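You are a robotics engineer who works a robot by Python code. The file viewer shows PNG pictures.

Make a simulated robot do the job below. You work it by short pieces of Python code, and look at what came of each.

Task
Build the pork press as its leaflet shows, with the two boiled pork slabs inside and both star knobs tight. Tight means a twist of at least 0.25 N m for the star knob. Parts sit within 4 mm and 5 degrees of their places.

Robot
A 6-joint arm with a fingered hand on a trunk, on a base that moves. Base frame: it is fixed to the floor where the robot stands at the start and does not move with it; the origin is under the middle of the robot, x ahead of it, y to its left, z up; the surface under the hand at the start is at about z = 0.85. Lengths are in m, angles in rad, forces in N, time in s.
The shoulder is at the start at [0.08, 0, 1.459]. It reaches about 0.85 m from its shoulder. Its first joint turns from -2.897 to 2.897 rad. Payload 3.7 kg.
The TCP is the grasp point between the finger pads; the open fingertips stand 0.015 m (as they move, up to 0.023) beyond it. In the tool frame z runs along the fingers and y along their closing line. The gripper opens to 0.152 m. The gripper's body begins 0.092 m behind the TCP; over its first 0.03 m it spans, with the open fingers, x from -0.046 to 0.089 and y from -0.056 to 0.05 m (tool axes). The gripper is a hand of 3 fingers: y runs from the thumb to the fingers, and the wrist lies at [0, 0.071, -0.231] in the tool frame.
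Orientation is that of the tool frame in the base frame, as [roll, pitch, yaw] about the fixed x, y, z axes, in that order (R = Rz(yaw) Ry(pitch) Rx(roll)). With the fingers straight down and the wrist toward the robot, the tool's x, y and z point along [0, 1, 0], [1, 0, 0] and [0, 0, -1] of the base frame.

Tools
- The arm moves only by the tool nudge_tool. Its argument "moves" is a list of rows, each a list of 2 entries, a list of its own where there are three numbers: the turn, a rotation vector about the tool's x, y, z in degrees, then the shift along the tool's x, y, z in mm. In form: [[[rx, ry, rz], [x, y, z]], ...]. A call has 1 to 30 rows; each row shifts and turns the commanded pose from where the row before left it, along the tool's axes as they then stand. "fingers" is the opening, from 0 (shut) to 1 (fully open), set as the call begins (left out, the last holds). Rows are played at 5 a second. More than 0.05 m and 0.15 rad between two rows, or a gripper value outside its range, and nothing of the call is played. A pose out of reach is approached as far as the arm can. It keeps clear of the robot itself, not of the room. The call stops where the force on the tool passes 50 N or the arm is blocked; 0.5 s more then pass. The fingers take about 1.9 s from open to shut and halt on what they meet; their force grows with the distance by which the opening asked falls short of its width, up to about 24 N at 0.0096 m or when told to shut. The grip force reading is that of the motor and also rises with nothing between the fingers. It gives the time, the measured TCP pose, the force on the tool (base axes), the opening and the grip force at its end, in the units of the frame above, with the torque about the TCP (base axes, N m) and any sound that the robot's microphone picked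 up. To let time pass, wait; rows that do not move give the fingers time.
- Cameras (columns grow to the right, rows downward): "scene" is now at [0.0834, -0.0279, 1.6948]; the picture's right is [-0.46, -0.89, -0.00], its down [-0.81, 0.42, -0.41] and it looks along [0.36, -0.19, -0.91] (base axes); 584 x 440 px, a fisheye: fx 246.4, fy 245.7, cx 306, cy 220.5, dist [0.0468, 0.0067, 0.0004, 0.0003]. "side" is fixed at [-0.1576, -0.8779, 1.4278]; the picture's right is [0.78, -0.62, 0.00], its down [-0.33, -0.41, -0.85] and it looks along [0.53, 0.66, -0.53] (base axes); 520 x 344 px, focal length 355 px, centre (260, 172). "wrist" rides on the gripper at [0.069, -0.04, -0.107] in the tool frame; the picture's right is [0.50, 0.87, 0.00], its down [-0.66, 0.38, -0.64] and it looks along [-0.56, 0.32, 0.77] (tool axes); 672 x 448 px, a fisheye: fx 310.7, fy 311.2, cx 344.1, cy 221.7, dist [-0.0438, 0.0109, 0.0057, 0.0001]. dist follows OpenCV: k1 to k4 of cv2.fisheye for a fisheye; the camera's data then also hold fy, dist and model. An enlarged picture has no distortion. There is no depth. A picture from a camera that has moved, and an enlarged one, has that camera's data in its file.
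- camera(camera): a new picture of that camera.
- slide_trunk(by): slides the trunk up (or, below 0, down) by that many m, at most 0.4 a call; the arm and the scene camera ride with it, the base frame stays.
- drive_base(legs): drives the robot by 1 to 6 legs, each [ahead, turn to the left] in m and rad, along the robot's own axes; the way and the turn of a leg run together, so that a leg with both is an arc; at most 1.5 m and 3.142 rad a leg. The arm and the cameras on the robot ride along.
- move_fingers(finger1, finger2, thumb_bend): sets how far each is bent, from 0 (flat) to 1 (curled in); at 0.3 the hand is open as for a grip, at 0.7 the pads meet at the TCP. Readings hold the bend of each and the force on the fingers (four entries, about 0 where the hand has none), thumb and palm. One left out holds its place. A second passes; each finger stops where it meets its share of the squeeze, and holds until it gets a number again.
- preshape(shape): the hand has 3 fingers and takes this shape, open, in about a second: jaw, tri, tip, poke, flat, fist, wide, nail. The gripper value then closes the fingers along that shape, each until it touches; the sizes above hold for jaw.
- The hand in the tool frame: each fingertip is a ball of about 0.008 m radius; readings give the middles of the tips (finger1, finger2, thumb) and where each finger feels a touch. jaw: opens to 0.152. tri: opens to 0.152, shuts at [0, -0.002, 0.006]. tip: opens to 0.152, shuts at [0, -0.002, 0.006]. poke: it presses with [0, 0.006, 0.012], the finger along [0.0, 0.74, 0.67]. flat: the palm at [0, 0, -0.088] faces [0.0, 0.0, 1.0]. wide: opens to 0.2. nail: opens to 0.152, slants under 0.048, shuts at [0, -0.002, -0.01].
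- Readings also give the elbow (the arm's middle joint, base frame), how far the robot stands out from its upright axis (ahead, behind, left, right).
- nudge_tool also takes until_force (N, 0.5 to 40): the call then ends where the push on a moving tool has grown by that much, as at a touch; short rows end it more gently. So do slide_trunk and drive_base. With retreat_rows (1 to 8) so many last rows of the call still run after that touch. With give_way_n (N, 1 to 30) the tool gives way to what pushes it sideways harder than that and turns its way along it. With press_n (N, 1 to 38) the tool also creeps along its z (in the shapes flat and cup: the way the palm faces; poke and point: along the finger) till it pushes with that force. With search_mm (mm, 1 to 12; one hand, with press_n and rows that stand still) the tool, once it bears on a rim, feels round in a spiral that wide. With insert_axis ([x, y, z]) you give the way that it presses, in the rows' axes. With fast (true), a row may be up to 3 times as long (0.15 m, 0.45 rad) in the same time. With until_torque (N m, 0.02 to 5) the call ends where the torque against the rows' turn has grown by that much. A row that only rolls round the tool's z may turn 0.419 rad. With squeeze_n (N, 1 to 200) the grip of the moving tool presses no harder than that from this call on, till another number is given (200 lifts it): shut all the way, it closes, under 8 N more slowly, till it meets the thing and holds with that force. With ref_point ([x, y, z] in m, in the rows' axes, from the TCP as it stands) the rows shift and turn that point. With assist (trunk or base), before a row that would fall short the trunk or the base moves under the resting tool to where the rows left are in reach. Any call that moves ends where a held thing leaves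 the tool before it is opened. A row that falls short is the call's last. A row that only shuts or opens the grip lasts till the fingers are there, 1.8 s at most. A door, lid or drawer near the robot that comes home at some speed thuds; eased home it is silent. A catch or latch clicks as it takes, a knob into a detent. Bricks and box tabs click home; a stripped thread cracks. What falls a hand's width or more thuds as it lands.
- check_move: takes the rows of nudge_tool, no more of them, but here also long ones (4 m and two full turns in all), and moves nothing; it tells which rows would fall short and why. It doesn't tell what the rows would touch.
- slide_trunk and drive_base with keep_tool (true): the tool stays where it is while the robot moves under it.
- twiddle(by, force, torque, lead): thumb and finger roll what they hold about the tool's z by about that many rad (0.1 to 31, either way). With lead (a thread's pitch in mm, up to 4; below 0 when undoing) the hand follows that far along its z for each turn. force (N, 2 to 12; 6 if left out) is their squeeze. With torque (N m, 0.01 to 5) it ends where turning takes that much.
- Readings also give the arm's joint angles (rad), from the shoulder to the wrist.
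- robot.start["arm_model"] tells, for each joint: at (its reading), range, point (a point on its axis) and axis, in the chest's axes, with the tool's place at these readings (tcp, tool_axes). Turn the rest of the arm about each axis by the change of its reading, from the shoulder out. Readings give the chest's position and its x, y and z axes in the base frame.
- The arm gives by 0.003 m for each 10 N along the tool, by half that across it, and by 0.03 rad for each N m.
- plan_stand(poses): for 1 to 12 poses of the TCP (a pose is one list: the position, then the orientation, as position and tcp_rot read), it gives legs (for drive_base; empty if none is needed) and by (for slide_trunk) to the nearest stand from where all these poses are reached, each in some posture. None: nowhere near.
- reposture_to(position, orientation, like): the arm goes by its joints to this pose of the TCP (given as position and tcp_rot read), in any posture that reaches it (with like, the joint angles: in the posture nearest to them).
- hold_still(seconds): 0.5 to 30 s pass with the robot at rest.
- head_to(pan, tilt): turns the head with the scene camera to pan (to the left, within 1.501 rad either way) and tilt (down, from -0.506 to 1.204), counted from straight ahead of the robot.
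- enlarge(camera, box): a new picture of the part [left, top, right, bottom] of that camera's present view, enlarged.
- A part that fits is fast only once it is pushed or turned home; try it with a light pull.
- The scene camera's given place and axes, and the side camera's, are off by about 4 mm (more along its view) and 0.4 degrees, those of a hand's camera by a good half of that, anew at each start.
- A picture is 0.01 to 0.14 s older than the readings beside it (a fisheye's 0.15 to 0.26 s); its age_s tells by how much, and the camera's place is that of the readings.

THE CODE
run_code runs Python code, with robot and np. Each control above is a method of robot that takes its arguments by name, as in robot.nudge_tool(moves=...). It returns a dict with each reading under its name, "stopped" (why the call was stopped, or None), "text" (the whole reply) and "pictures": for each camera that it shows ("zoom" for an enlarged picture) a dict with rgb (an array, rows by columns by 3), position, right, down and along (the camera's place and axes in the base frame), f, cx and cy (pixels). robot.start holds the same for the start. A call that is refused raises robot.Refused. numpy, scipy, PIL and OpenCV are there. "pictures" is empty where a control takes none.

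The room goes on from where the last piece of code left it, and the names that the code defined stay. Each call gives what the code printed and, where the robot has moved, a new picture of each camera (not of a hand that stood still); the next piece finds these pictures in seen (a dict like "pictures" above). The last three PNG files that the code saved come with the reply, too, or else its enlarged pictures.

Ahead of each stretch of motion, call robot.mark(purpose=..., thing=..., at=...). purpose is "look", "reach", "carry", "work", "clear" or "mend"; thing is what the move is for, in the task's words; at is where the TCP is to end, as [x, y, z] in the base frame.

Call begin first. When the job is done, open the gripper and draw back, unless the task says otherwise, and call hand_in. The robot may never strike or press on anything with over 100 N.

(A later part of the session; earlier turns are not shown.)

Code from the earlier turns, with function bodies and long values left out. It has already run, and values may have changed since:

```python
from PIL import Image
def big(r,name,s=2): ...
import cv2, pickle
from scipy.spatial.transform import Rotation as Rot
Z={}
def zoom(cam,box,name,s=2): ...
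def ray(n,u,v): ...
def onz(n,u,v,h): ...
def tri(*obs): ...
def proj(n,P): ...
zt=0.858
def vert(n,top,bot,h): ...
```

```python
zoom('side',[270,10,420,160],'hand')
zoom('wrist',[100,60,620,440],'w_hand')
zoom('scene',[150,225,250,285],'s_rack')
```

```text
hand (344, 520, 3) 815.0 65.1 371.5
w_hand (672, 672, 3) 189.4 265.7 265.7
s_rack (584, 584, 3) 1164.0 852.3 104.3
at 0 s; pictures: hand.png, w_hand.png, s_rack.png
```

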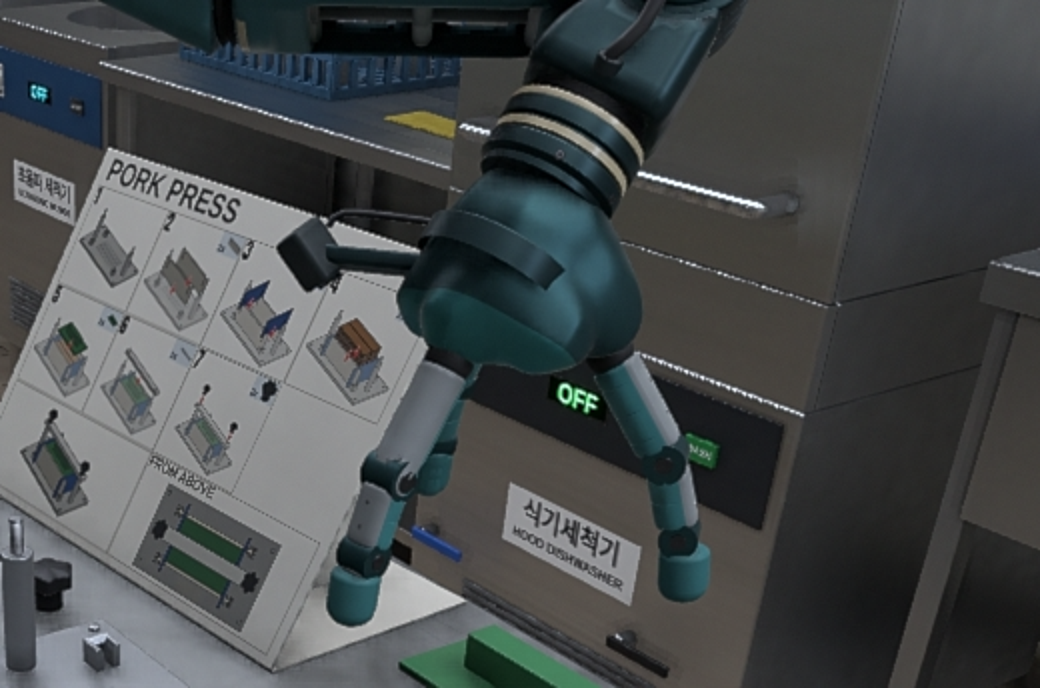

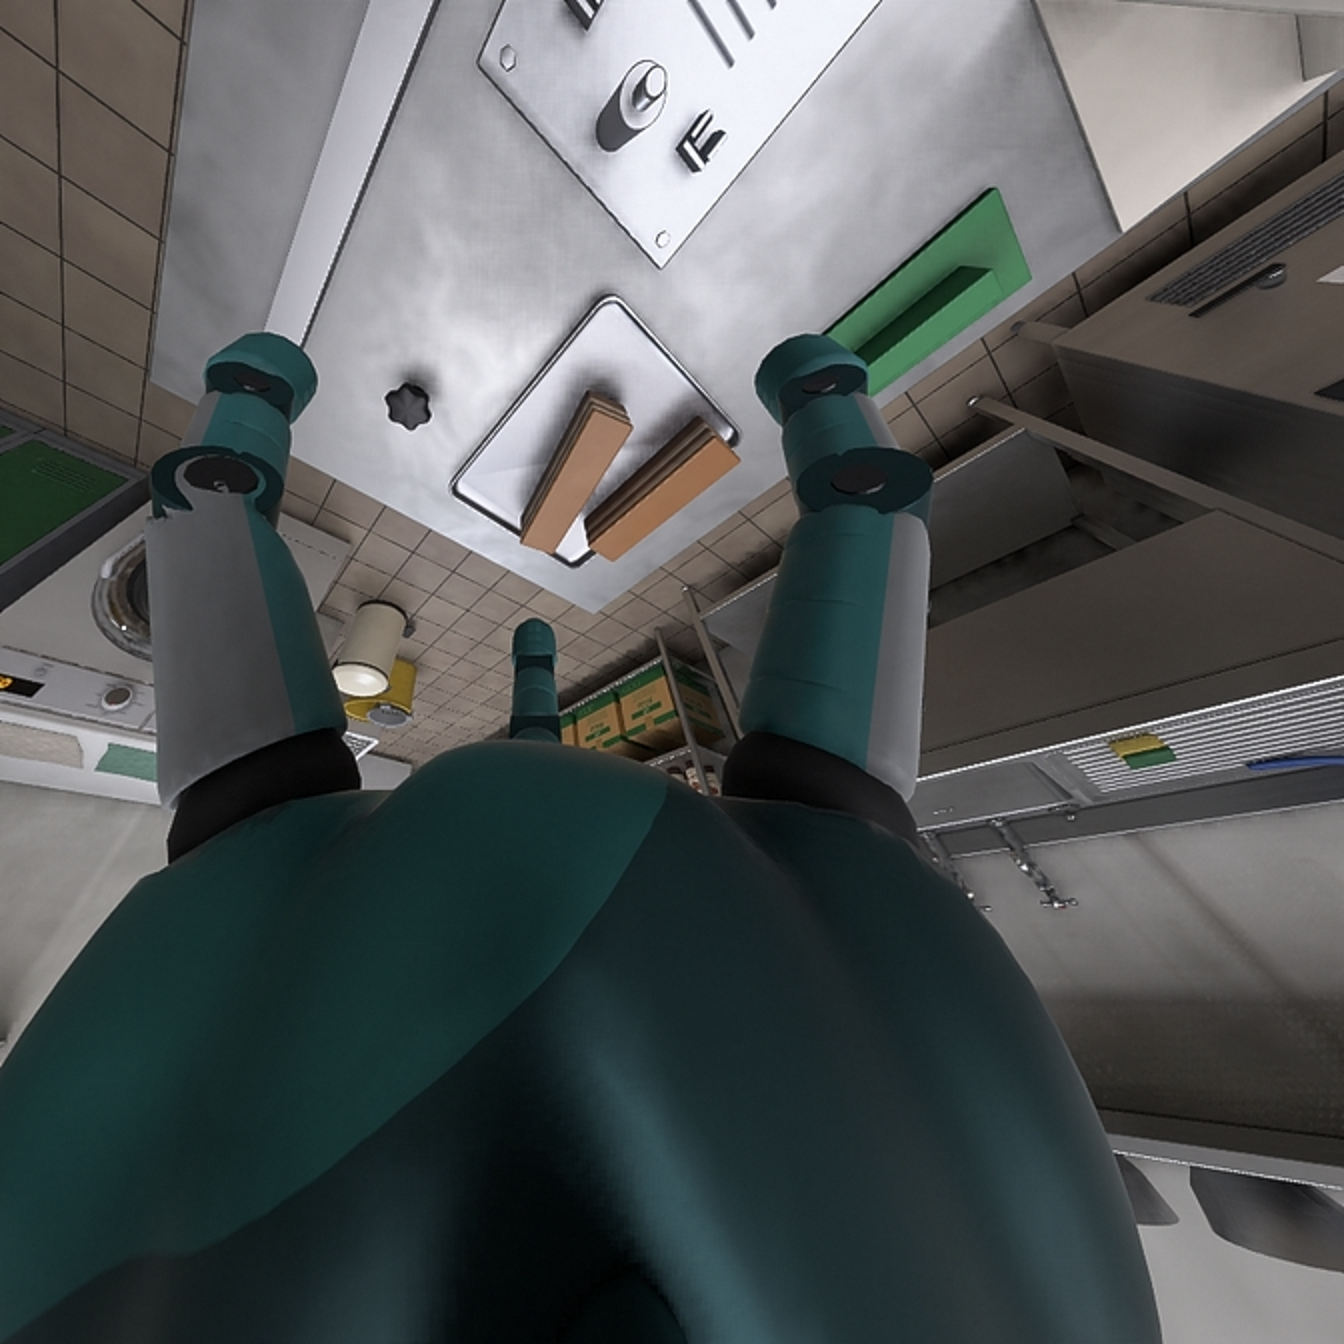

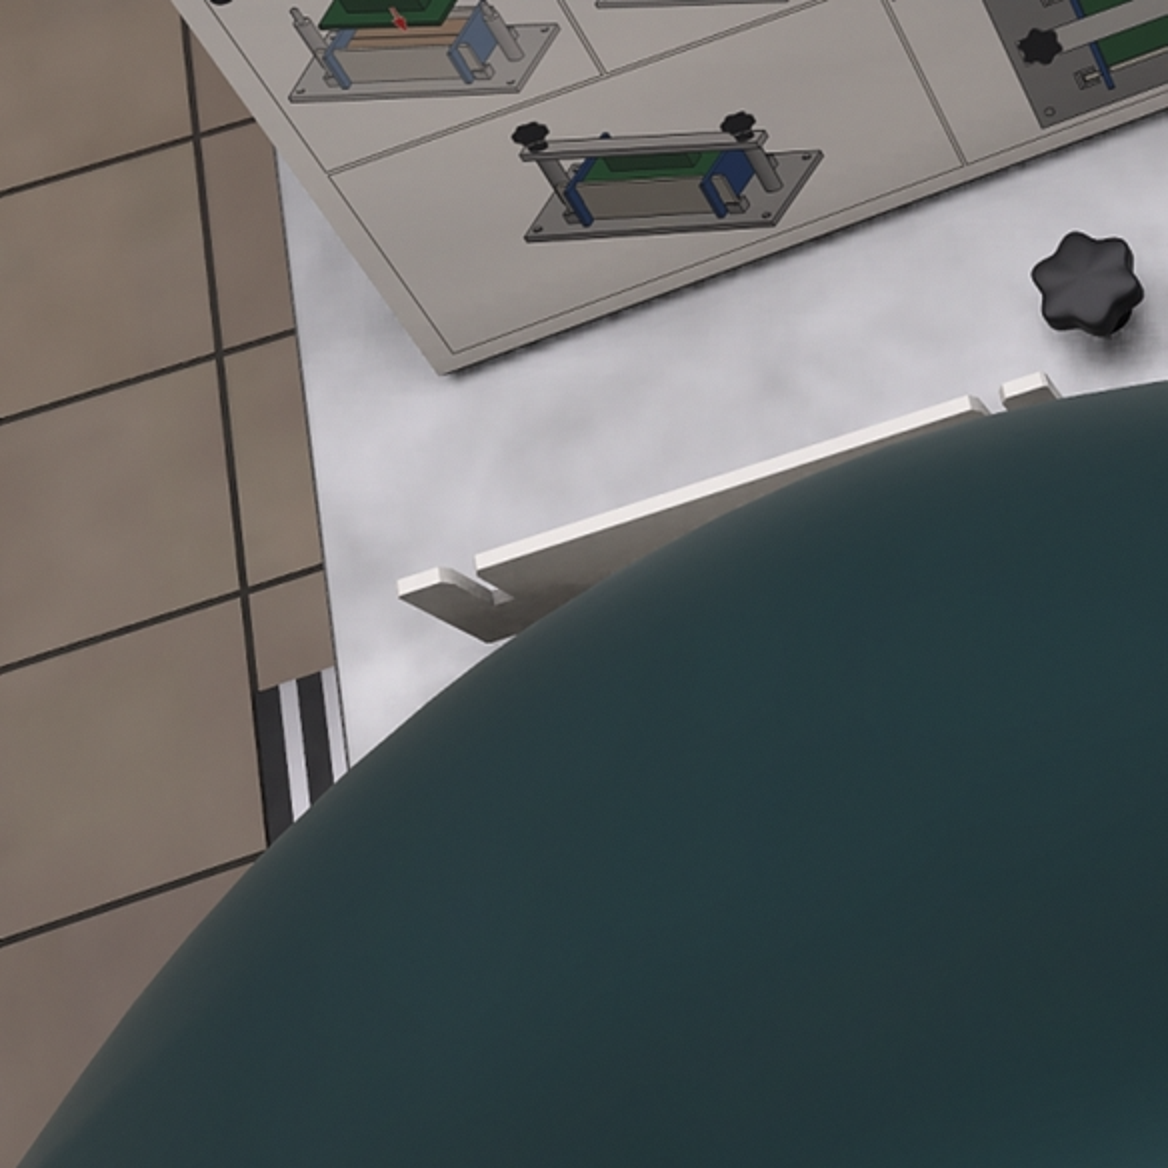

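```python
from scipy.optimize import least_squares
AM=robot.start['arm_model']; q0=np.array(AM['at']); PT=np.array(AM['point']); AX=np.array(AM['axis']); RG=np.array(AM['range'])
IDX=[0,1,3,4,5,6]
def fk(q,chest=np.array([-0.0006,0.0002,1.4587]),pts=False):
    R=np.eye(3);t=np.zeros(3);P=[]
    for i in IDX:
        a=AX[i]/np.linalg.norm(AX[i]); Ri=Rot.from_rotvec(a*(q[i]-q0[i])).as_matrix()
        P.append(R@PT[i]+t+chest)
        t=t+R@(PT[i]-Ri@PT[i]); R=R@Ri
    p=R@np.array(AM['tcp'])+t+chest; Rt=R@np.array(AM['tool_axes']).T
    return (p,Rt,P) if pts else (p,Rt)
def Rdown(psi):
    # psi (deg): heading of tool y in base frame
    a=np.radians(psi); y=np.array([np.cos(a),np.sin(a),0]); z=np.array([0,0,-1.]); return np.column_stack([np.cross(y,z),y,z])
def ik(p,R,qi,chest=np.array([-0.0006,0.0002,1.4587])):
    def f(x):
        q=np.zeros(7);q[IDX]=x; pp,RR=fk(q,chest)
        return np.r_[pp-p,0.2*Rot.from_matrix(RR@R.T).as_rotvec()]
    lo,hi=RG[IDX,0],RG[IDX,1]
    s=least_squares(f,np.clip(np.array(qi)[IDX],lo+1e-4,hi-1e-4),bounds=(lo,hi),max_nfev=60)
    q=np.zeros(7);q[IDX]=s.x; return q,np.linalg.norm(s.fun)
print(fk(np.array(robot.start['joint angles'])))
places={'rack':(0.40,0.17),'rackb':(0.31,0.18),'base':(0.39,-0.18),'postL':(0.407,-0.05),'postR':(0.375,-0.32),'pork':(0.53,-0.53),'green':(0.65,-0.3),'bar':(0.23,-0.5),'knobR':(0.33,-0.6),'knobL':(0.48,0.03)}
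for nm,xy in places.items():
  for zz in (0.90,1.05):
    out=[]
    for psi in range(-180,180,45):
        q=q0.copy(); q[0]=-np.arctan2(xy[1],xy[0]-0.08); q[4]=0; q[5]=-1.2
        best=None
        for j6 in (-2,0,2):
            q[6]=j6; qq,e=ik(np.array([*xy,zz]),Rdown(psi),q)
            if best is None or e<best[1]: best=(qq,e)
        qq,e=best
        out.append(f"{psi}:{'ok' if e<1e-3 else 'X'}({qq[5]:.1f},{qq[6]:.1f})")
    print(nm,zz,' '.join(out))
```

```text
(array([ 0.3931, -0.4517,  1.1078]), array([[ 0.0023,  1.    , -0.0003],
       [ 1.    , -0.0023, -0.0004],
       [-0.0004, -0.0003, -1.    ]]))
rack 0.9 -180:ok(-1.2,-2.5) -135:ok(-1.1,2.7) -90:ok(-1.5,1.9) -45:ok(-1.9,1.3) 0:X(-1.8,0.4) 45:X(-1.8,-0.2) 90:X(-2.0,-1.1) 135:ok(-1.6,-1.7)
rack 1.05 -180:ok(-1.7,-2.7) -135:ok(-1.7,2.9) -90:ok(-1.9,2.3) -45:X(-2.0,1.1) 0:X(-2.0,0.5) 45:X(-2.0,-0.3) 90:X(-2.0,-1.0) 135:X(-2.0,-2.1)
rackb 0.9 -180:ok(-1.3,-2.3) -135:ok(-1.1,3.0) -90:ok(-1.4,2.0) -45:ok(-1.9,1.4) 0:X(-1.8,0.5) 45:X(-1.9,-0.1) 90:X(-1.8,-0.6) 135:ok(-1.8,-1.6)
rackb 1.05 -180:ok(-1.8,-2.6) -135:X(-1.7,3.0) -90:ok(-1.9,2.4) -45:X(-2.0,1.2) 0:X(-2.0,0.7) 45:X(-2.0,-0.2) 90:X(-2.0,-0.9) 135:X(-1.9,-1.4)
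base 0.9 -180:ok(-1.2,2.5) -135:ok(-1.6,1.7) -90:X(-2.0,1.1) -45:X(-1.8,0.2) 0:X(-1.8,-0.4) 45:ok(-1.9,-1.3) 90:ok(-1.5,-1.9) 135:ok(-1.1,-2.8)
base 1.05 -180:ok(-1.7,2.7) -135:X(-2.0,2.1) -90:X(-2.0,0.9) -45:X(-2.0,0.3) 0:X(-2.0,-0.6) 45:X(-1.9,-1.1) 90:ok(-1.9,-2.3) 135:ok(-1.7,-2.9)
postL 0.9 -180:ok(-1.1,2.9) -135:ok(-1.4,2.0) -90:ok(-1.9,1.4) -45:X(-1.8,0.4) 0:X(-1.8,-0.1) 45:X(-1.7,-0.7) 90:ok(-1.7,-1.6) 135:ok(-1.3,-2.3)
postL 1.05 -180:ok(-1.7,3.0) -135:ok(-1.9,2.4) -90:X(-1.9,1.2) -45:X(-2.0,0.7) 0:X(-2.0,-0.2) 45:X(-2.0,-0.9) 90:X(-1.8,-1.4) 135:ok(-1.8,-2.6)
postR 0.9 -180:ok(-1.3,2.1) -135:ok(-1.7,1.4) -90:ok(-1.9,0.7) -45:ok(-1.7,-0.0) 0:ok(-1.9,-0.8) 45:ok(-1.7,-1.5) 90:ok(-1.2,-2.2) 135:X(-1.0,3.0)
postR 1.05 -180:ok(-1.7,2.4) -135:X(-2.0,1.8) -90:X(-2.0,0.7) -45:X(-2.0,-0.0) 0:X(-2.0,-0.7) 45:X(-2.0,-1.9) 90:ok(-1.7,-2.5) 135:X(-1.5,3.0)
pork 0.9 -180:X(0.6,-1.5) -135:X(-1.0,1.1) -90:X(-1.3,0.5) -45:X(-1.4,-0.1) 0:X(-1.3,-0.6) 45:X(1.0,2.0) 90:X(0.5,1.4) 135:X(-0.3,2.9)
pork 1.05 -180:X(-0.9,1.9) -135:X(-1.3,1.2) -90:X(-1.6,0.6) -45:X(-1.7,-0.1) 0:X(-1.6,-0.8) 45:X(-1.2,-1.4) 90:X(-0.8,-2.1) 135:X(-0.6,3.0)
green 0.9 -180:X(-0.5,2.1) -135:X(0.9,-1.8) -90:X(-1.3,0.8) -45:X(-1.5,0.2) 0:X(-1.5,-0.4) 45:X(-1.2,-0.9) 90:X(0.8,1.7) 135:X(-0.4,-2.4)
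green 1.05 -180:X(-0.8,2.4) -135:X(-1.2,1.6) -90:X(-1.6,1.0) -45:X(-1.8,0.3) 0:X(-1.8,-0.4) 45:X(-1.5,-1.1) 90:X(-1.1,-1.7) 135:ok(-0.7,-2.6)
bar 0.9 -180:ok(-1.2,1.5) -135:X(-1.5,0.8) -90:X(-1.7,0.2) -45:X(-1.7,-0.4) 0:X(-1.4,-1.0) 45:ok(-1.2,-1.7) 90:ok(-0.9,-2.7) 135:ok(-0.9,2.4)
bar 1.05 -180:ok(-1.7,1.9) -135:X(-1.7,0.9) -90:X(-2.0,0.3) -45:X(-2.0,-0.5) 0:ok(-2.0,-1.4) 45:ok(-1.7,-2.1) 90:ok(-1.4,-2.8) 135:ok(-1.4,2.6)
knobR 0.9 -180:X(0.9,-1.7) -135:X(-1.2,0.9) -90:X(-1.5,0.3) -45:X(-1.5,-0.3) 0:X(-1.2,-0.9) 45:X(0.9,1.7) 90:X(-0.4,-2.2) 135:X(-0.4,2.2)
knobR 1.05 -180:X(-1.2,1.6) -135:X(-1.5,1.0) -90:X(-1.8,0.4) -45:X(-1.8,-0.4) 0:X(-1.5,-1.0) 45:X(-1.2,-1.6) 90:X(-0.8,-2.5) 135:X(-0.8,2.5)
knobL 0.9 -180:X(-1.0,-3.0) -135:ok(-1.3,2.3) -90:ok(-1.7,1.5) -45:X(-2.0,0.9) 0:X(-1.8,0.1) 45:X(-1.7,-0.5) 90:ok(-1.8,-1.4) 135:ok(-1.3,-2.1)
knobL 1.05 -180:X(-1.6,-3.0) -135:ok(-1.7,2.5) -90:X(-2.0,1.9) -45:X(-2.0,0.8) 0:X(-2.0,0.1) 45:X(-2.0,-0.7) 90:X(-1.8,-1.3) 135:ok(-1.8,-2.4)
at 0 s; pictures: none, as the robot has not moved
```

```python
p,R,P=fk(np.zeros(7),np.zeros(3),True); print(p,R,np.array(P),sep='\n')
zoom('side',[0,0,520,344],'side_all')
zoom('side',[40,150,340,344],'side_low')
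```

```text
[ 0.174  -0.     -0.8249]
[[ 0.0001  0.766   0.6428]
 [ 1.      0.     -0.0002]
 [-0.0002  0.6428 -0.766 ]]
[[ 0.08    0.0003  0.0983]
 [ 0.0801  0.0002  0.0001]
 [ 0.1151  0.0002 -0.3411]
 [ 0.0799  0.0001 -0.4249]
 [ 0.0799  0.0001 -0.6028]
 [ 0.0799  0.0001 -0.6728]]
side_all (344, 520, 3) 355.4 260.0 172.0
side_low (344, 520, 3) 616.0 381.3 45.9
at 0 s; pictures: side_all.png, side_low.png
```

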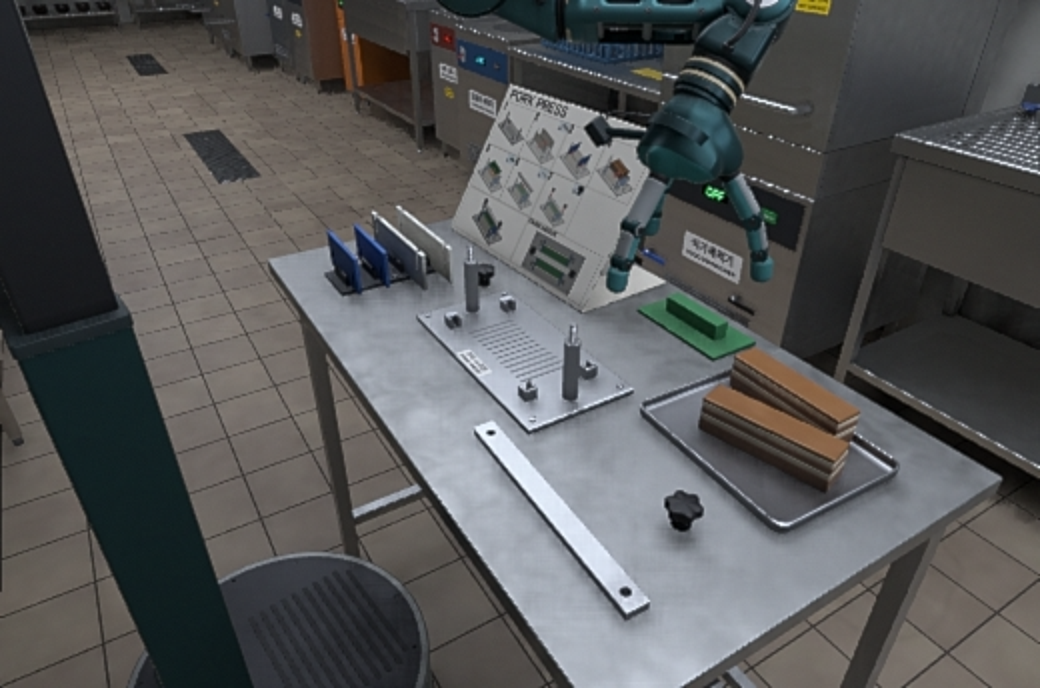

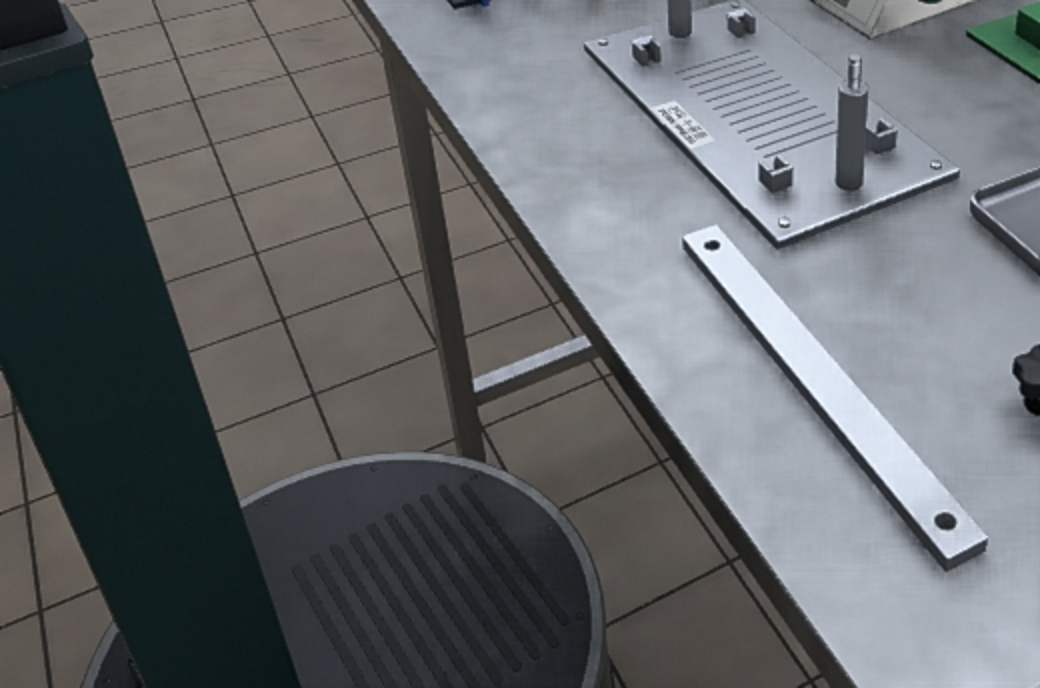

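```python
print('table',[onz('side_all',u,v,zt) for u,v in [(269,261),(1002,480),(572,686)]])
print('leaflet',[onz('side_all',u,v,zt) for u,v in [(452,225),(583,310),(664,283)]], tri(('side_all',511,85),('side_all',511,85)) if 0 else '')
R0t=fk(np.zeros(7))[1]; WR=np.array([0,0.0708,-0.2306])
L1=np.hypot(0.035,0.3412); a1=np.arctan2(0.035,0.3412); L2=np.hypot(0.035,0.2617); a2=np.arctan2(0.035,0.2617)
ax0=[]
def aik(p,R,S,hd=0.0,flip=False):
    w=p+R@WR-S; az=np.arctan2(w[1],w[0]); r=np.hypot(w[0],w[1]); D=np.hypot(r,w[2])
    c=(D*D-L1*L1-L2*L2)/(2*L1*L2)
    if abs(c)>1: return None
    b=np.arccos(c); q4=b+a1+a2
    q2=np.arctan2(r,-w[2])-np.arctan2(L2*np.sin(b),L1+L2*np.cos(b))-a1
    Rf=Rot.from_rotvec([0,0,az]).as_matrix()@Rot.from_rotvec([0,-(q2+q4),0]).as_matrix()
    M=Rf.T@R@R0t.T   # = Rz(-q5) Ry(-q6) Rz(-q7)
    e=Rot.from_matrix(M).as_euler('ZYZ')
    q5,q6,q7=-e[0],-e[1],-e[2]
    wrap=lambda a:(a+np.pi)%(2*np.pi)-np.pi
    if flip: q5,q6,q7=wrap(q5+np.pi),-q6,wrap(q7+np.pi)
    return np.array([wrap(-(az-hd)),q2,0,q4,q5,q6,q7])
S0=np.array([0.0794,0.0004,1.4588])
print(aik(np.array(robot.start['position']),Rot.from_euler('xyz',robot.start['tcp_rot']).as_matrix(),S0),robot.start['joint angles'])
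def margin(q):
    if q is None: return -1
    m=np.minimum(q-RG[:,0],RG[:,1]-q)[IDX]; return min(m.min(),q[3]-a1-a2-0.15,abs(q[5])-0.2)
tasks={
 'long':[((0.455,0.17,0.92),173),((0.405,0.175,0.92),173),((0.455,0.17,1.04),173),((0.40,0.0,1.06),173),((0.437,-0.19,0.92),173),((0.347,-0.18,0.92),173),((0.347,-0.18,1.04),173),((0.437,-0.19,1.04),173)],
 'bluepick':[((0.355,0.18,0.92),173),((0.305,0.185,0.92),173),((0.305,0.185,1.04),173),((0.355,0.18,1.04),173)],
 'blue83':[((0.403,-0.095,0.92),83),((0.381,-0.272,0.92),83),((0.403,-0.095,1.04),83),((0.381,-0.272,1.04),83)],
 'blue263':[((0.403,-0.095,0.92),263),((0.381,-0.272,0.92),263),((0.403,-0.095,1.04),263),((0.381,-0.272,1.04),263)],
 'pork':[((0.493,-0.545,0.89),187),((0.579,-0.516,0.89),174),((0.579,-0.516,1.02),174),((0.65,-0.3,0.875),173),((0.65,-0.3,1.0),173),((0.23,-0.5,0.865),173),((0.23,-0.5,1.02),173),((0.372,-0.184,0.93),173),((0.412,-0.184,0.93),173),((0.372,-0.184,1.04),173)]}
for nm,T in tasks.items():
  for sz in (1.47,1.38):
    print(nm,sz)
    for sx in (-0.04,0.04,0.08,0.12,0.16,0.2):
        row=[]
        for sy in np.arange(-0.36,0.33,0.06):
            qs=[aik(np.array(p),Rdown(ps),np.array([sx,sy,sz])) for p,ps in T]
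            m=min(margin(q) for q in qs)
            if m<=0: row.append('   .  '); continue
            sg=set(np.sign(q[6]) for q in qs)
            row.append(f"{m:5.2f}{'w' if len(sg)>1 else '+' if 1 in sg else '-'}")
        print(f'{sx:5.2f}',''.join(row))
print('     ',''.join(f'{y:6.2f}' for y in np.arange(-0.36,0.33,0.06)))
```

```text
table [array([0.2323, 0.3594, 0.858 ]), array([ 0.6648, -0.7458,  0.858 ]), array([ 0.1033, -0.6232,  0.858 ])]
leaflet [array([0.5971, 0.2905, 0.858 ]), array([ 0.5619, -0.145 ,  0.858 ]), array([ 0.7399, -0.1626,  0.858 ])] 
[ 0.8657  1.2262  0.      0.3333 -0.5649 -1.9895 -0.9856] [0.866, 1.208, 0.0, 0.374, -0.571, -2.011, -0.998]
long 1.47
-0.04    .     .     .     .     .   0.01w   .     .     .     .     .     .  
 0.04    .     .     .     .     .   0.05w   .     .   0.04w   .     .     .  
 0.08    .     .     .     .     .   0.08w   .     .   0.07w   .     .     .  
 0.12    .     .   0.05-   .     .   0.10w   .     .   0.12w   .     .     .  
 0.16    .     .     .     .     .   0.02w   .     .   0.08w   .     .     .  
 0.20    .     .     .     .     .     .     .     .     .     .   0.01+ 0.13+
long 1.38
-0.04    .     .     .     .     .     .     .     .     .     .     .     .  
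 0.04    .     .     .     .     .   0.00w   .     .     .     .     .     .  
 0.08    .     .     .     .     .     .     .     .     .     .     .     .  
 0.12    .     .     .     .     .     .     .     .     .     .     .   0.02+
 0.16    .     .     .     .     .     .     .     .     .     .     .     .  
 0.20    .     .     .     .     .     .     .     .     .     .     .     .  
bluepick 1.47
-0.04    .     .     .   0.38- 0.38- 0.36- 0.36- 0.26- 0.12-   .     .   0.03+
 0.04    .     .   0.33- 0.26- 0.23- 0.23- 0.25- 0.23- 0.15-   .     .   0.09+
 0.08    .     .   0.25- 0.19- 0.16- 0.16- 0.20- 0.14- 0.05-   .     .   0.09+
 0.12    .     .   0.18- 0.12- 0.09- 0.09- 0.13- 0.06-   .     .     .   0.01+
 0.16    .   0.22- 0.12- 0.05- 0.02- 0.01- 0.05- 0.00-   .     .     .     .  
 0.20    .   0.16- 0.05-   .     .     .     .     .     .     .     .     .  
bluepick 1.38
-0.04    .     .   0.29- 0.20- 0.14- 0.10- 0.07- 0.06- 0.05-   .     .     .  
 0.04    .   0.23- 0.12- 0.04-   .     .     .     .     .     .     .     .  
 0.08    .   0.15- 0.05-   .     .     .     .     .     .     .     .     .  
 0.12    .   0.08-   .     .     .     .     .     .     .     .     .     .  
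 0.16    .   0.02-   .     .     .     .     .     .     .     .     .     .  
 0.20  0.12-   .     .     .     .     .     .     .     .     .     .     .  
blue83 1.47
-0.04    .     .     .     .     .     .   0.06- 0.16-   .     .     .     .  
 0.04    .     .     .     .     .     .     .   0.07- 0.17-   .     .     .  
 0.08    .     .     .     .     .     .     .   0.04- 0.15- 0.26-   .     .  
 0.12    .     .     .     .     .     .     .   0.03- 0.14- 0.24-   .     .  
 0.16    .     .     .     .     .     .     .   0.03- 0.14- 0.24- 0.31-   .  
 0.20    .     .     .     .     .     .     .   0.05- 0.17- 0.26- 0.35-   .  
blue83 1.38
-0.04    .     .     .     .     .     .     .     .   0.06-   .     .     .  
 0.04    .     .     .     .     .     .     .     .     .   0.06-   .     .  
 0.08    .     .     .     .     .     .     .     .     .   0.02- 0.13-   .  
 0.12    .     .     .     .     .     .     .     .     .     .   0.10-   .  
 0.16    .     .     .     .     .     .     .     .     .     .   0.08- 0.19-
 0.20    .     .     .     .     .     .     .     .     .     .   0.06- 0.17-
blue263 1.47
-0.04  0.14+ 0.06+   .     .     .     .     .     .     .     .     .     .  
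 0.04  0.06+   .     .     .     .     .     .     .     .     .     .     .  
 0.08  0.04+   .     .     .     .     .     .     .     .     .     .     .  
 0.12  0.02+   .     .     .     .     .     .     .     .     .     .     .  
 0.16  0.03+   .     .     .     .     .     .     .     .     .     .     .  
 0.20  0.05+   .     .     .     .     .     .     .     .     .     .     .  
blue263 1.38
-0.04    .     .     .     .     .     .     .     .     .     .     .     .  
 0.04    .     .     .     .     .     .     .     .     .     .     .     .  
 0.08    .     .     .     .     .     .     .     .     .     .     .     .  
 0.12    .     .     .     .     .     .     .     .     .     .     .     .  
 0.16    .     .     .     .     .     .     .     .     .     .     .     .  
 0.20    .     .     .     .     .     .     .     .     .     .     .     .  
pork 1.47
-0.04    .     .     .     .     .     .     .     .     .     .     .     .  
 0.04    .     .     .     .     .     .     .     .     .     .     .     .  
 0.08    .     .     .     .     .     .     .     .     .     .     .     .  
 0.12  0.03w 0.01w   .     .     .     .     .     .     .     .     .     .  
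 0.16  0.02w 0.00w   .     .     .     .     .     .     .     .     .     .  
 0.20    .     .     .     .     .     .     .     .     .     .     .     .  
pork 1.38
-0.04    .     .     .     .     .     .     .     .     .     .     .     .  
 0.04    .     .     .     .     .     .     .     .     .     .     .     .  
 0.08    .     .     .     .     .     .     .     .     .     .     .     .  
 0.12    .     .     .     .     .     .     .     .     .     .     .     .  
 0.16    .     .     .     .     .     .     .     .     .     .     .     .  
 0.20    .     .     .     .     .     .     .     .     .     .     .     .  
       -0.36 -0.30 -0.24 -0.18 -0.12 -0.06  0.00  0.06  0.12  0.18  0.24  0.30
at 0 s; pictures: none, as the robot has not moved
```

```python
def Rt(psi,tilt=0,tx=0): return Rdown(psi)@Rot.from_rotvec([0,np.radians(tilt),0]).as_matrix()@Rot.from_rotvec([np.radians(tx),0,0]).as_matrix()
tasks={
 'long':[((0.455,0.17,0.92),173),((0.405,0.175,0.92),173),((0.455,0.17,1.0),173),((0.405,0.17,1.0),173),((0.437,-0.19,0.92),173),((0.347,-0.18,0.92),173),((0.347,-0.18,1.0),173),((0.437,-0.19,1.0),173)],
 'blue83':[((0.355,0.18,0.92),173),((0.305,0.185,0.92),173),((0.305,0.185,1.0),173),((0.355,0.18,1.0),173),((0.403,-0.095,0.92),83),((0.381,-0.272,0.92),83),((0.403,-0.095,1.0),83),((0.381,-0.272,1.0),83)],
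 'pork':[((0.493,-0.545,0.89),187),((0.579,-0.516,0.89),174),((0.579,-0.516,1.0),174),((0.372,-0.184,0.93),173),((0.412,-0.184,0.93),173),((0.372,-0.184,1.0),173)],
 'green':[((0.65,-0.3,0.875),173),((0.65,-0.3,0.97),173),((0.392,-0.184,0.93),173),((0.392,-0.184,1.0),173)],
 'bar':[((0.23,-0.5,0.865),173),((0.23,-0.5,1.0),173),((0.392,-0.184,0.96),173),((0.392,-0.184,1.0),173)]}
YS=np.arange(-0.30,0.25,0.06)
for nm,T in tasks.items():
    print(nm)
    for sx in (0.0,0.04,0.08,0.12,0.16):
        row=[]
        for sy in YS:
            best=(0,0,0)
            for tl in (0,-10,10,-20,20,-30,30):
                Rs=[Rt(ps,tl) for p,ps in T]
                for sg in (1,-1):
                    ms=[]
                    for (p,ps),R in zip(T,Rs):
                        mm=-1
                        for sz in (1.475,1.42,1.36,1.3):
                            q=aik(np.array(p),R,np.array([sx,sy,sz]))
                            if q is not None and np.sign(q[6])==sg: mm=max(mm,margin(q))
                        ms.append(mm)
                        if mm<0: break
                    m=min(ms)
                    if m>best[0]+0.03: best=(m,tl,sg)
            row.append(f"{best[0]:4.2f}{'+' if best[2]>0 else '-'}{best[1]:<4d}" if best[0]>0 else '    .    ')
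        print(f'{sx:5.2f}',' '.join(row))
print('     ',' '.join(f'{y:6.2f}   ' for y in YS))
```

```text
long
 0.00 0.26--20  0.16--30  0.03--30      .         .         .         .         .         .         .    
 0.04 0.27--10  0.13-0        .         .         .         .         .         .         .         .    
 0.08 0.31-0    0.15-0    0.06-30       .         .         .         .         .         .         .    
 0.12 0.26-0    0.20-20   0.05-20       .         .         .         .         .         .         .    
 0.16 0.25-10   0.25-20   0.12-30       .         .         .         .         .         .     0.08+-20 
blue83
 0.00     .     0.05--30  0.13--30  0.24--30  0.36--30  0.44--30  0.31--10  0.18-0    0.03--30      .    
 0.04     .         .     0.07--30  0.19--30  0.34--30  0.32--20  0.29--10  0.21-0    0.08-20       .    
 0.08     .         .         .     0.14--30  0.32--30  0.26--20  0.21--10  0.19-0    0.12-20       .    
 0.12     .         .         .     0.09--30  0.29--30  0.20--20  0.16-0    0.18-10   0.19-20       .    
 0.16     .         .         .         .     0.24--30  0.18--10  0.15-0    0.13-10   0.18-30   0.13-30  
pork
 0.00     .         .         .         .         .         .         .         .         .         .    
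 0.04     .         .         .         .         .         .         .         .         .         .    
 0.08     .         .         .         .     0.13+30       .         .         .         .         .    
 0.12     .         .         .     0.05+-10  0.13+10   0.16+30       .         .         .         .    
 0.16     .         .     0.15+-30  0.19+-10  0.21+0    0.25+20       .         .         .         .    
green
 0.00     .         .         .         .         .         .         .         .         .         .    
 0.04 0.08-10   0.04-30       .         .         .         .         .         .         .         .    
 0.08 0.20-20   0.14-30   0.06-30   0.04+-20  0.14+0    0.21+10       .         .         .         .    
 0.12 0.21-30   0.13-30       .     0.11+-20  0.24+-20  0.36+0    0.40+20   0.09+30       .         .    
 0.16 0.17-30   0.06-30   0.09+-30  0.20+-20  0.32+-10  0.36+0    0.44+0    0.49+30       .         .    
bar
 0.00     .         .         .     0.07+30   0.18+30   0.25+30   0.36+30   0.47+30       .         .    
 0.04     .         .         .     0.09+30   0.17+30   0.29+30   0.38+10   0.50+30       .         .    
 0.08     .         .         .     0.07+-30  0.18+-20  0.30+0    0.44+10   0.55+30       .         .    
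 0.12     .         .         .     0.11+-20  0.24+-20  0.37+0    0.51+10   0.58+30       .         .    
 0.16     .         .         .     0.11+-10  0.25+0    0.36+0    0.42+10   0.50+20       .         .    
       -0.30     -0.24     -0.18     -0.12     -0.06      0.00      0.06      0.12      0.18      0.24
at 0 s; pictures: none, as the robot has not moved
```

```python
from scipy.spatial.transform import Slerp
ST={'r':robot.start}
def pose(r=None):
    r=r or ST['r']; return np.array(r['position'],float),Rot.from_euler('xyz',r['tcp_rot']).as_matrix()
def shoulder(r=None):
    r=r or ST['r']; h=r['robot x, y, heading'][2]; return np.array(r['chest position'])+0.08*np.array([np.cos(h),np.sin(h),0]),h
def desc(R):
    y=R[:,1]; psi=np.degrees(np.arctan2(y[1],y[0])); e=Rot.from_matrix(Rdown(psi).T@R).as_rotvec(); return psi,np.degrees(e)
def show(r):
    ST['r']=r; p,R=pose(r); psi,e=desc(R)
    print('t',r['clock'],'stop',r['stopped'],'p',p,'psi %.2f'%psi,'tilt',e.round(2),'F',r['ft_force'],'T',r['ft_torque'],'gap',r['finger_gap'],'grip',r['grasp_force'])
    print('   q',r['joint angles'],'chest',r['chest position'],'ff',r['finger forces'],'tips',r['fingertips'])
    for l in r['text'].split('\n'):
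        if ':' not in l or l.split(':')[0] not in r: print('   >>',l)
    return r
def path(wps,start=None,step=0.04,astep=0.13,blend=0.03,ease=True):
    """wps: list of (p,R); returns list of poses, corners rounded, eased at both ends"""
    p0,R0=start or pose(); Ps=np.array([p0]+[np.array(w[0],float) for w in wps]); Rs=Rot.from_matrix([R0]+[w[1] for w in wps])
    seg=[max(np.linalg.norm(Ps[i+1]-Ps[i])/step,(Rs[i].inv()*Rs[i+1]).magnitude()/astep,1e-4) for i in range(len(wps))]
    s=np.r_[0,np.cumsum(seg)]; T=s[-1]; sl=Slerp(s,Rs)
    n=int(np.ceil(T+(1.0 if ease and T>1 else 0))); w=np.ones(n)
    if ease and n>=3: w[0]=w[-1]=0.5
    u=np.cumsum(w)/w.sum()*T; out=[]
    for x in u:
        x=min(x,T); h=min(blend/step,x,T-x); xs=np.clip(x+np.linspace(-h,h,9),0,T)
        out.append((np.array([np.interp(xs,s,Ps[:,k]).mean() for k in range(3)]),sl(xs).mean().as_matrix()))
    return out
def rows(ps,start=None):
    p,R=start or pose(); out=[]
    for p2,R2 in ps:
        out.append([np.degrees(Rot.from_matrix(R.T@R2).as_rotvec()).round(4).tolist(),(R.T@(p2-p)*1000).round(3).tolist()]); p,R=p2,R2
    return out
def audit(ps,S=None,h=None):
    if S is None: S,h=shoulder()
    for p,R in ps:
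        q=aik(p,R,S,h); print(p.round(3),'%.0f'%desc(R)[0],None if q is None else q[IDX].round(2),'%.2f'%margin(q))
def go(wps,check=True,step=0.04,astep=0.13,blend=0.03,tail=0,**kw):
    ps=path(wps,step=step,astep=astep,blend=blend); rw=rows(ps)+[[[0,0,0],[0,0,0]]]*tail
    r=show(robot.nudge_tool(moves=rw,**kw)); p,R=pose()
    print('   err mm',((p-ps[-1][0])*1000).round(1),'deg',np.degrees(Rot.from_matrix(R@ps[-1][1].T).as_rotvec()).round(2),'rows',len(rw)); return r
V1=((0.40,-0.33,1.07),Rt(75,0,0)); V2=((0.42,-0.07,1.07),Rt(150,0,0))
ps=path([((0.395,-0.42,1.085),Rt(20,0,0)),V1,V2]); audit(ps)
print(robot.check_move(moves=rows(ps))['text'])
for k in np.linspace(0,1,5):
    h=-1.27*k; print('turn',aik(np.array(V2[0]),V2[1],np.array([0.08*np.cos(h),0.08*np.sin(h),1.459]),h))
for d in np.linspace(0,0.2,5):
    print('drive',aik(np.array(V2[0]),V2[1],np.array([(0.08+d)*np.cos(h),(0.08+d)*np.sin(h),1.459]),h))
```

```text
[ 0.394 -0.447  1.104] 4 [ 0.85  1.12  0.55 -0.61 -2.06 -1.1 ] -0.05
[ 0.395 -0.435  1.096] 11 [ 0.83  1.01  0.77 -0.68 -2.08 -1.27] -0.07
[ 0.395 -0.423  1.088] 18 [ 0.81  0.93  0.92 -0.72 -2.07 -1.4 ] -0.06
[ 0.395 -0.412  1.084] 25 [ 0.79  0.85  1.05 -0.75 -2.05 -1.53] -0.04
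[ 0.396 -0.4    1.082] 32 [ 0.77  0.79  1.17 -0.77 -2.02 -1.66] -0.02
[ 0.397 -0.388  1.08 ] 39 [ 0.74  0.74  1.28 -0.77 -1.99 -1.77] 0.01
[ 0.397 -0.377  1.078] 46 [ 0.72  0.68  1.37 -0.77 -1.96 -1.88] 0.05
[ 0.398 -0.365  1.076] 54 [ 0.71  0.64  1.46 -0.75 -1.92 -1.98] 0.08
[ 0.399 -0.353  1.074] 61 [ 0.69  0.59  1.54 -0.73 -1.89 -2.07] 0.12
[ 0.399 -0.342  1.072] 68 [ 0.67  0.54  1.62 -0.7  -1.85 -2.17] 0.15
[ 0.4   -0.327  1.07 ] 75 [ 0.65  0.5   1.7  -0.66 -1.82 -2.26] 0.18
[ 0.402 -0.305  1.07 ] 82 [ 0.62  0.45  1.79 -0.63 -1.81 -2.34] 0.19
[ 0.404 -0.28   1.07 ] 89 [ 0.57  0.4   1.88 -0.59 -1.81 -2.42] 0.20
[ 0.406 -0.256  1.07 ] 96 [ 0.53  0.35  1.95 -0.56 -1.8  -2.48] 0.20
[ 0.408 -0.231  1.07 ] 104 [ 0.48  0.31  2.02 -0.52 -1.8  -2.55] 0.21
[ 0.41  -0.206  1.07 ] 111 [ 0.43  0.27  2.08 -0.48 -1.79 -2.61] 0.21
[ 0.411 -0.181  1.07 ] 118 [ 0.38  0.24  2.14 -0.44 -1.79 -2.66] 0.22
[ 0.413 -0.157  1.07 ] 125 [ 0.32  0.21  2.18 -0.4  -1.78 -2.72] 0.22
[ 0.415 -0.132  1.07 ] 132 [ 0.27  0.19  2.22 -0.36 -1.78 -2.77] 0.23
[ 0.417 -0.107  1.07 ] 139 [ 0.21  0.17  2.25 -0.32 -1.77 -2.81] 0.19
[ 0.419 -0.082  1.07 ] 146 [ 0.15  0.15  2.27 -0.28 -1.77 -2.86] 0.15
[ 0.42 -0.07  1.07] 150 [ 0.12  0.14  2.28 -0.26 -1.76 -2.88] 0.12
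would fall short: row 1, 2, 3, 4, 5, 6 (row 1: joint 5 at its end (1 is at the shoulder); short by 0.005 m and 0.035 rad; another posture of the arm reaches the last pose; with assist the robot looks for a place from which the rows are in reach)
fingertips at the last pose, as now bent (base frame): [[0.348, -0.112, 1.065], [0.421, 0.015, 1.065], [0.493, -0.112, 1.065]]
turn [ 0.1235  0.1412  0.      2.2845 -0.258  -1.7614 -2.8784]
turn [-0.2835  0.1462  0.      2.2774 -0.314  -1.776  -2.8203]
turn [-0.6787  0.1748  0.      2.2359 -0.3611 -1.781  -2.7663]
turn [-1.0501  0.2215  0.      2.1659 -0.392  -1.7727 -2.7228]
turn [-1.3942  0.2788  0.      2.0759 -0.4053 -1.7497 -2.6926]
drive [-1.3942  0.2788  0.      2.0759 -0.4053 -1.7497 -2.6926]
drive [-1.5428  0.2665  0.      2.0956 -0.4917 -1.8018 -2.5994]
drive [-1.6926  0.2721  0.      2.0866 -0.5739 -1.8525 -2.5037]
drive [-1.8372  0.2954  0.      2.0491 -0.6467 -1.8997 -2.407 ]
drive [-1.9712  0.335   0.      1.9837 -0.7057 -1.9405 -2.3093]
at 0 s; pictures: scene, wrist, side
```

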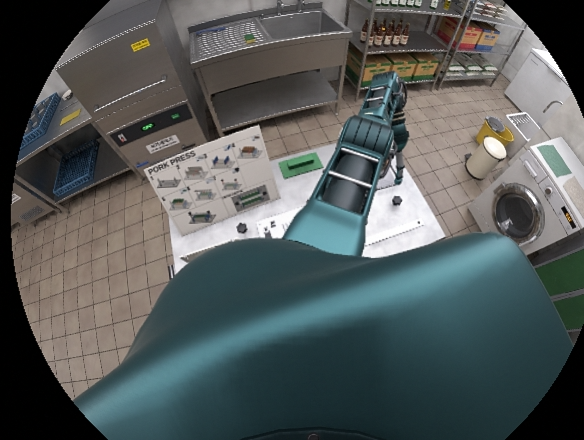

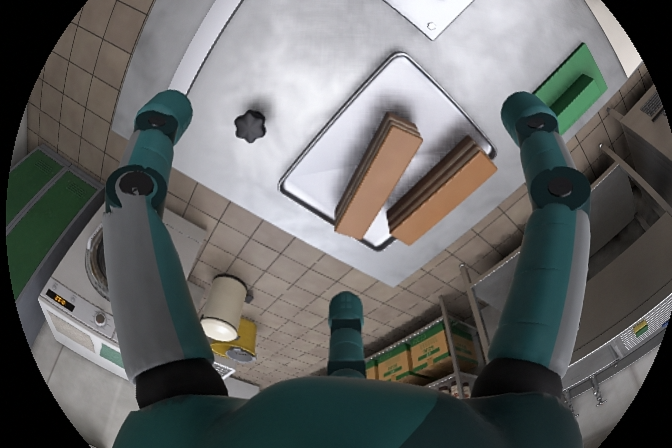

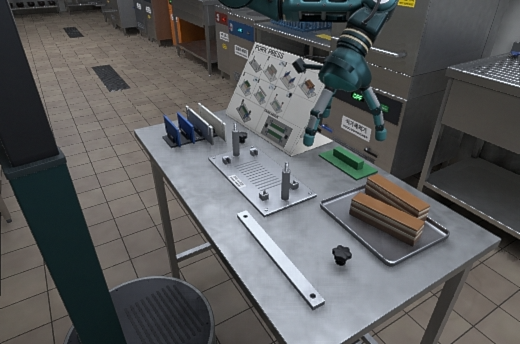

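```python
import time
VIEWS={}
def tiles(cam,name,boxes=None):
    t=time.time(); L=[]
    if boxes is None:
        if cam=='wrist': boxes=[[x,y,x+130,y+130] for y in (0,110,220) for x in (50,160,270,380,490)]
        elif cam=='side': boxes=[[x,y,x+86,y+57] for y in range(85,290,50) for x in range(145,430,76)]
    for b in boxes:
        z=dict(robot.enlarge(camera=cam,box=b)['pictures']['zoom']); z['s']=1; L.append(z)
    VIEWS[name]=dict(cam=cam,tiles=L,r=ST['r']); print(name,len(L),'tiles %.1fs'%(time.time()-t))
tiles('wrist','w0'); tiles('side','s0')
VIEWS['w0']['tiles']+= [Z['w_green'],Z['w_hand']]
def ortho(name,c,size,res,h,yaw=0,corr=None):
    """top view of the plane z=h; picture up = +x (turned by yaw), picture left = +y"""
    n=int(size[1]/res); m=int(size[0]/res); a=np.radians(yaw); ex=np.array([np.cos(a),np.sin(a),0]); ey=np.array([-np.sin(a),np.cos(a),0])
    U,V=np.meshgrid(np.arange(n)+.5,np.arange(m)+.5)
    P=np.array([c[0],c[1],h])+((m/2-V)*res)[...,None]*ex+((n/2-U)*res)[...,None]*ey
    return sample(name,P)
CORR={}
def cam_of(name,z):
    R=np.column_stack([z['right'],z['down'],z['along']]); p=np.array(z['position'],float)
    key=VIEWS[name]['cam'] if name in VIEWS else name
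    for k in (key,'@'+name):
        if k in CORR:
            c=CORR[k]; p=p+R@c[:3]; R=R@Rot.from_rotvec(c[3:]).as_matrix()
    return p,R
def sample(name,P):
    out=np.zeros(P.shape[:2]+(3,),np.uint8); best=np.zeros(P.shape[:2])
    for z in VIEWS[name]['tiles']:
        p,R=cam_of(name,z); q=(P-p)@R; w=np.maximum(q[...,2],1e-6)
        u=q[...,0]/w*z['f']+z['cx']; v=q[...,1]/w*z['f']+z['cy']; H,W=z['rgb'].shape[:2]
        ok=(u>1)&(u<W-1)&(v>1)&(v<H-1)&(q[...,2]>0)&(z['f']>best)
        if ok.any():
            im=cv2.remap(z['rgb'],(u-.5).astype(np.float32),(v-.5).astype(np.float32),cv2.INTER_CUBIC); out[ok]=im[ok]; best[ok]=z['f']
    return out
Image.fromarray(np.vstack([ortho(n,(0.39,-0.184),(0.2,0.38),0.0003,0.868,-7) for n in ('s0','w0')])).save('o.png')
```

```text
w0 15 tiles 26.8s
s0 20 tiles 12.3s
at 0 s; pictures: o.png
```

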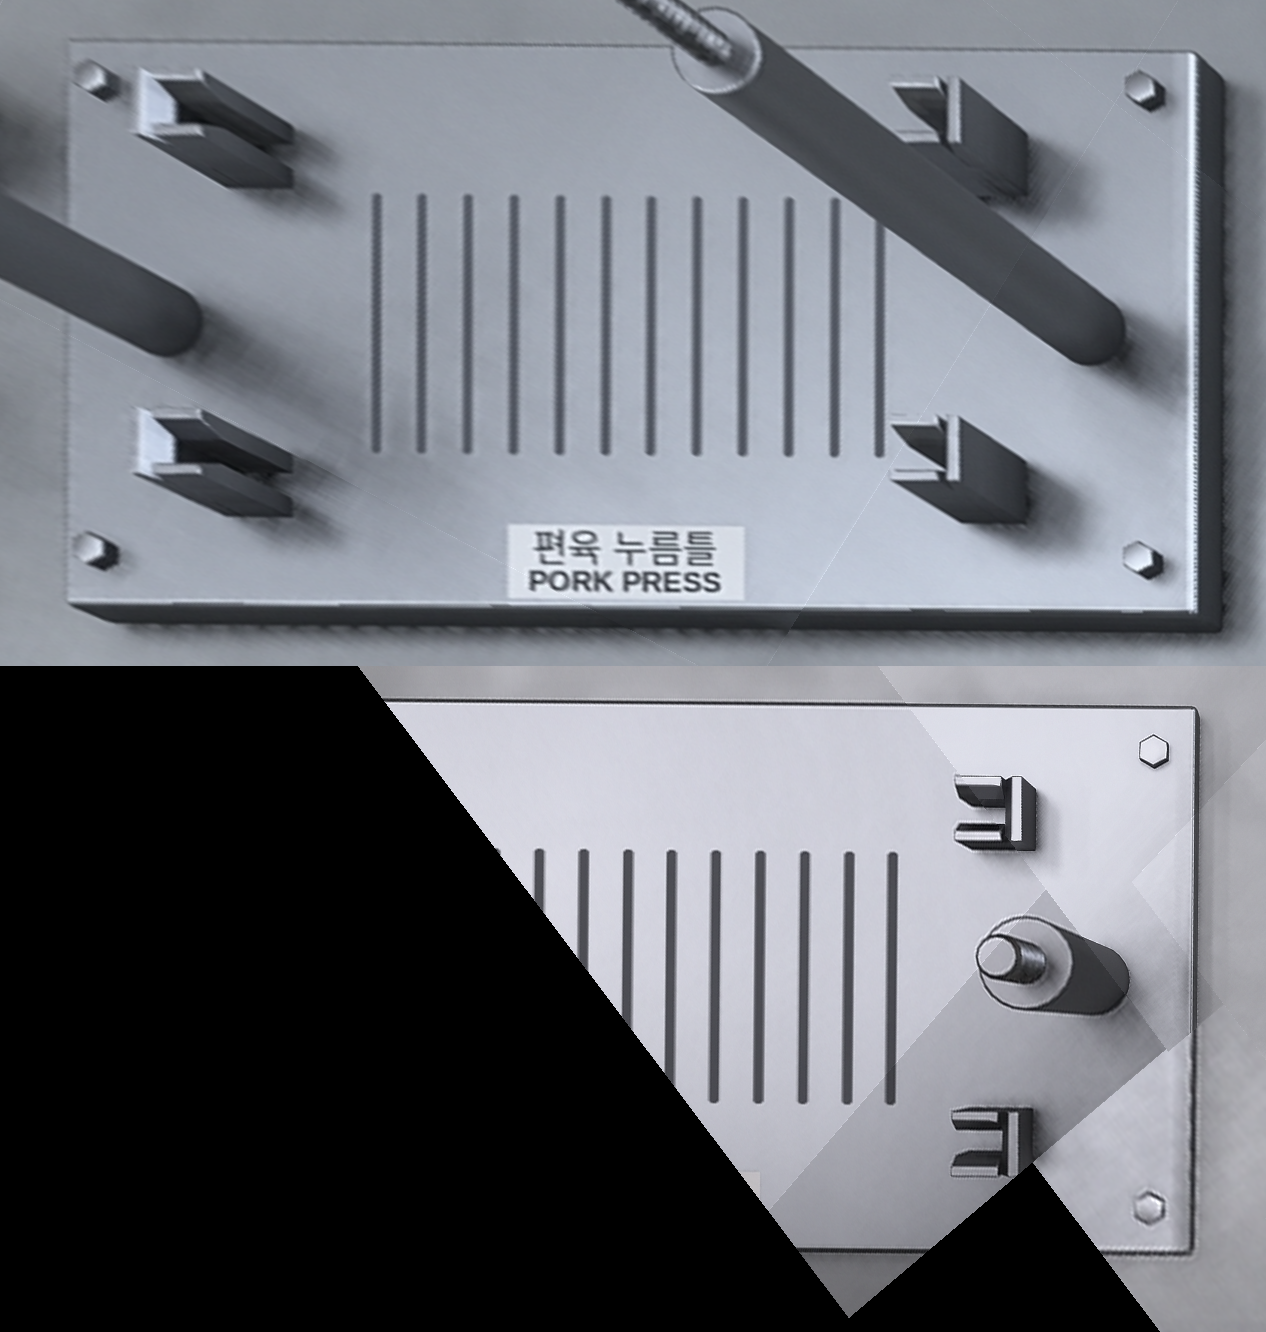

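```python
V1=((0.40,-0.25,1.07),Rt(100,0,0))
wp=[((0.397,-0.41,1.09),Rt(22,0,-9)),V1]
print(robot.check_move(moves=rows(path(wp)))['text'])
robot.mark(purpose='reach',thing='long wall',at=[0.45,0.17,0.92])
r=go(wp,fingers=0.25)
tiles('wrist','w1')
Image.fromarray(np.vstack([ortho(n,(0.39,-0.184),(0.2,0.38),0.0003,0.86,-7) for n in ('w1','w0')])).save('o.png')
```

```text
would fall short: row 1, 2, 3, 4, 5, 6 (row 1: joint 5 at its end (1 is at the shoulder); short by 0.006 m and 0.052 rad; another posture of the arm reaches the last pose; with assist the robot looks for a place from which the rows are in reach)
fingertips at the last pose, as now bent (base frame): [[0.321, -0.221, 1.065], [0.465, -0.195, 1.064], [0.415, -0.332, 1.064]]
t 0.9 stop None p [ 0.3956 -0.4513  1.1068] psi 0.87 tilt [ 0.02 -0.    0.  ] F [0.5, 0.6, 0.8] T [0.0, 0.0, -0.02] gap 0.1175 grip 0.1
   q [0.862, 1.197, 0.0, 0.396, -0.578, -2.014, -1.018] chest [-0.0005, 0.0002, 1.4587] ff [0.0, 0.0, 0.1, 0.0, 0.0, 0.0] tips [[0.054, 0.0307, 0.0056], [-0.0541, 0.0314, 0.0055], [0.0008, -0.067, 0.007]]
   err mm [  -4.4 -201.3   36.8] deg [ -0.02   0.02 -99.13] rows 15
w1 15 tiles 28.6s
at 2 s; pictures: scene, wrist, side, o.png
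```

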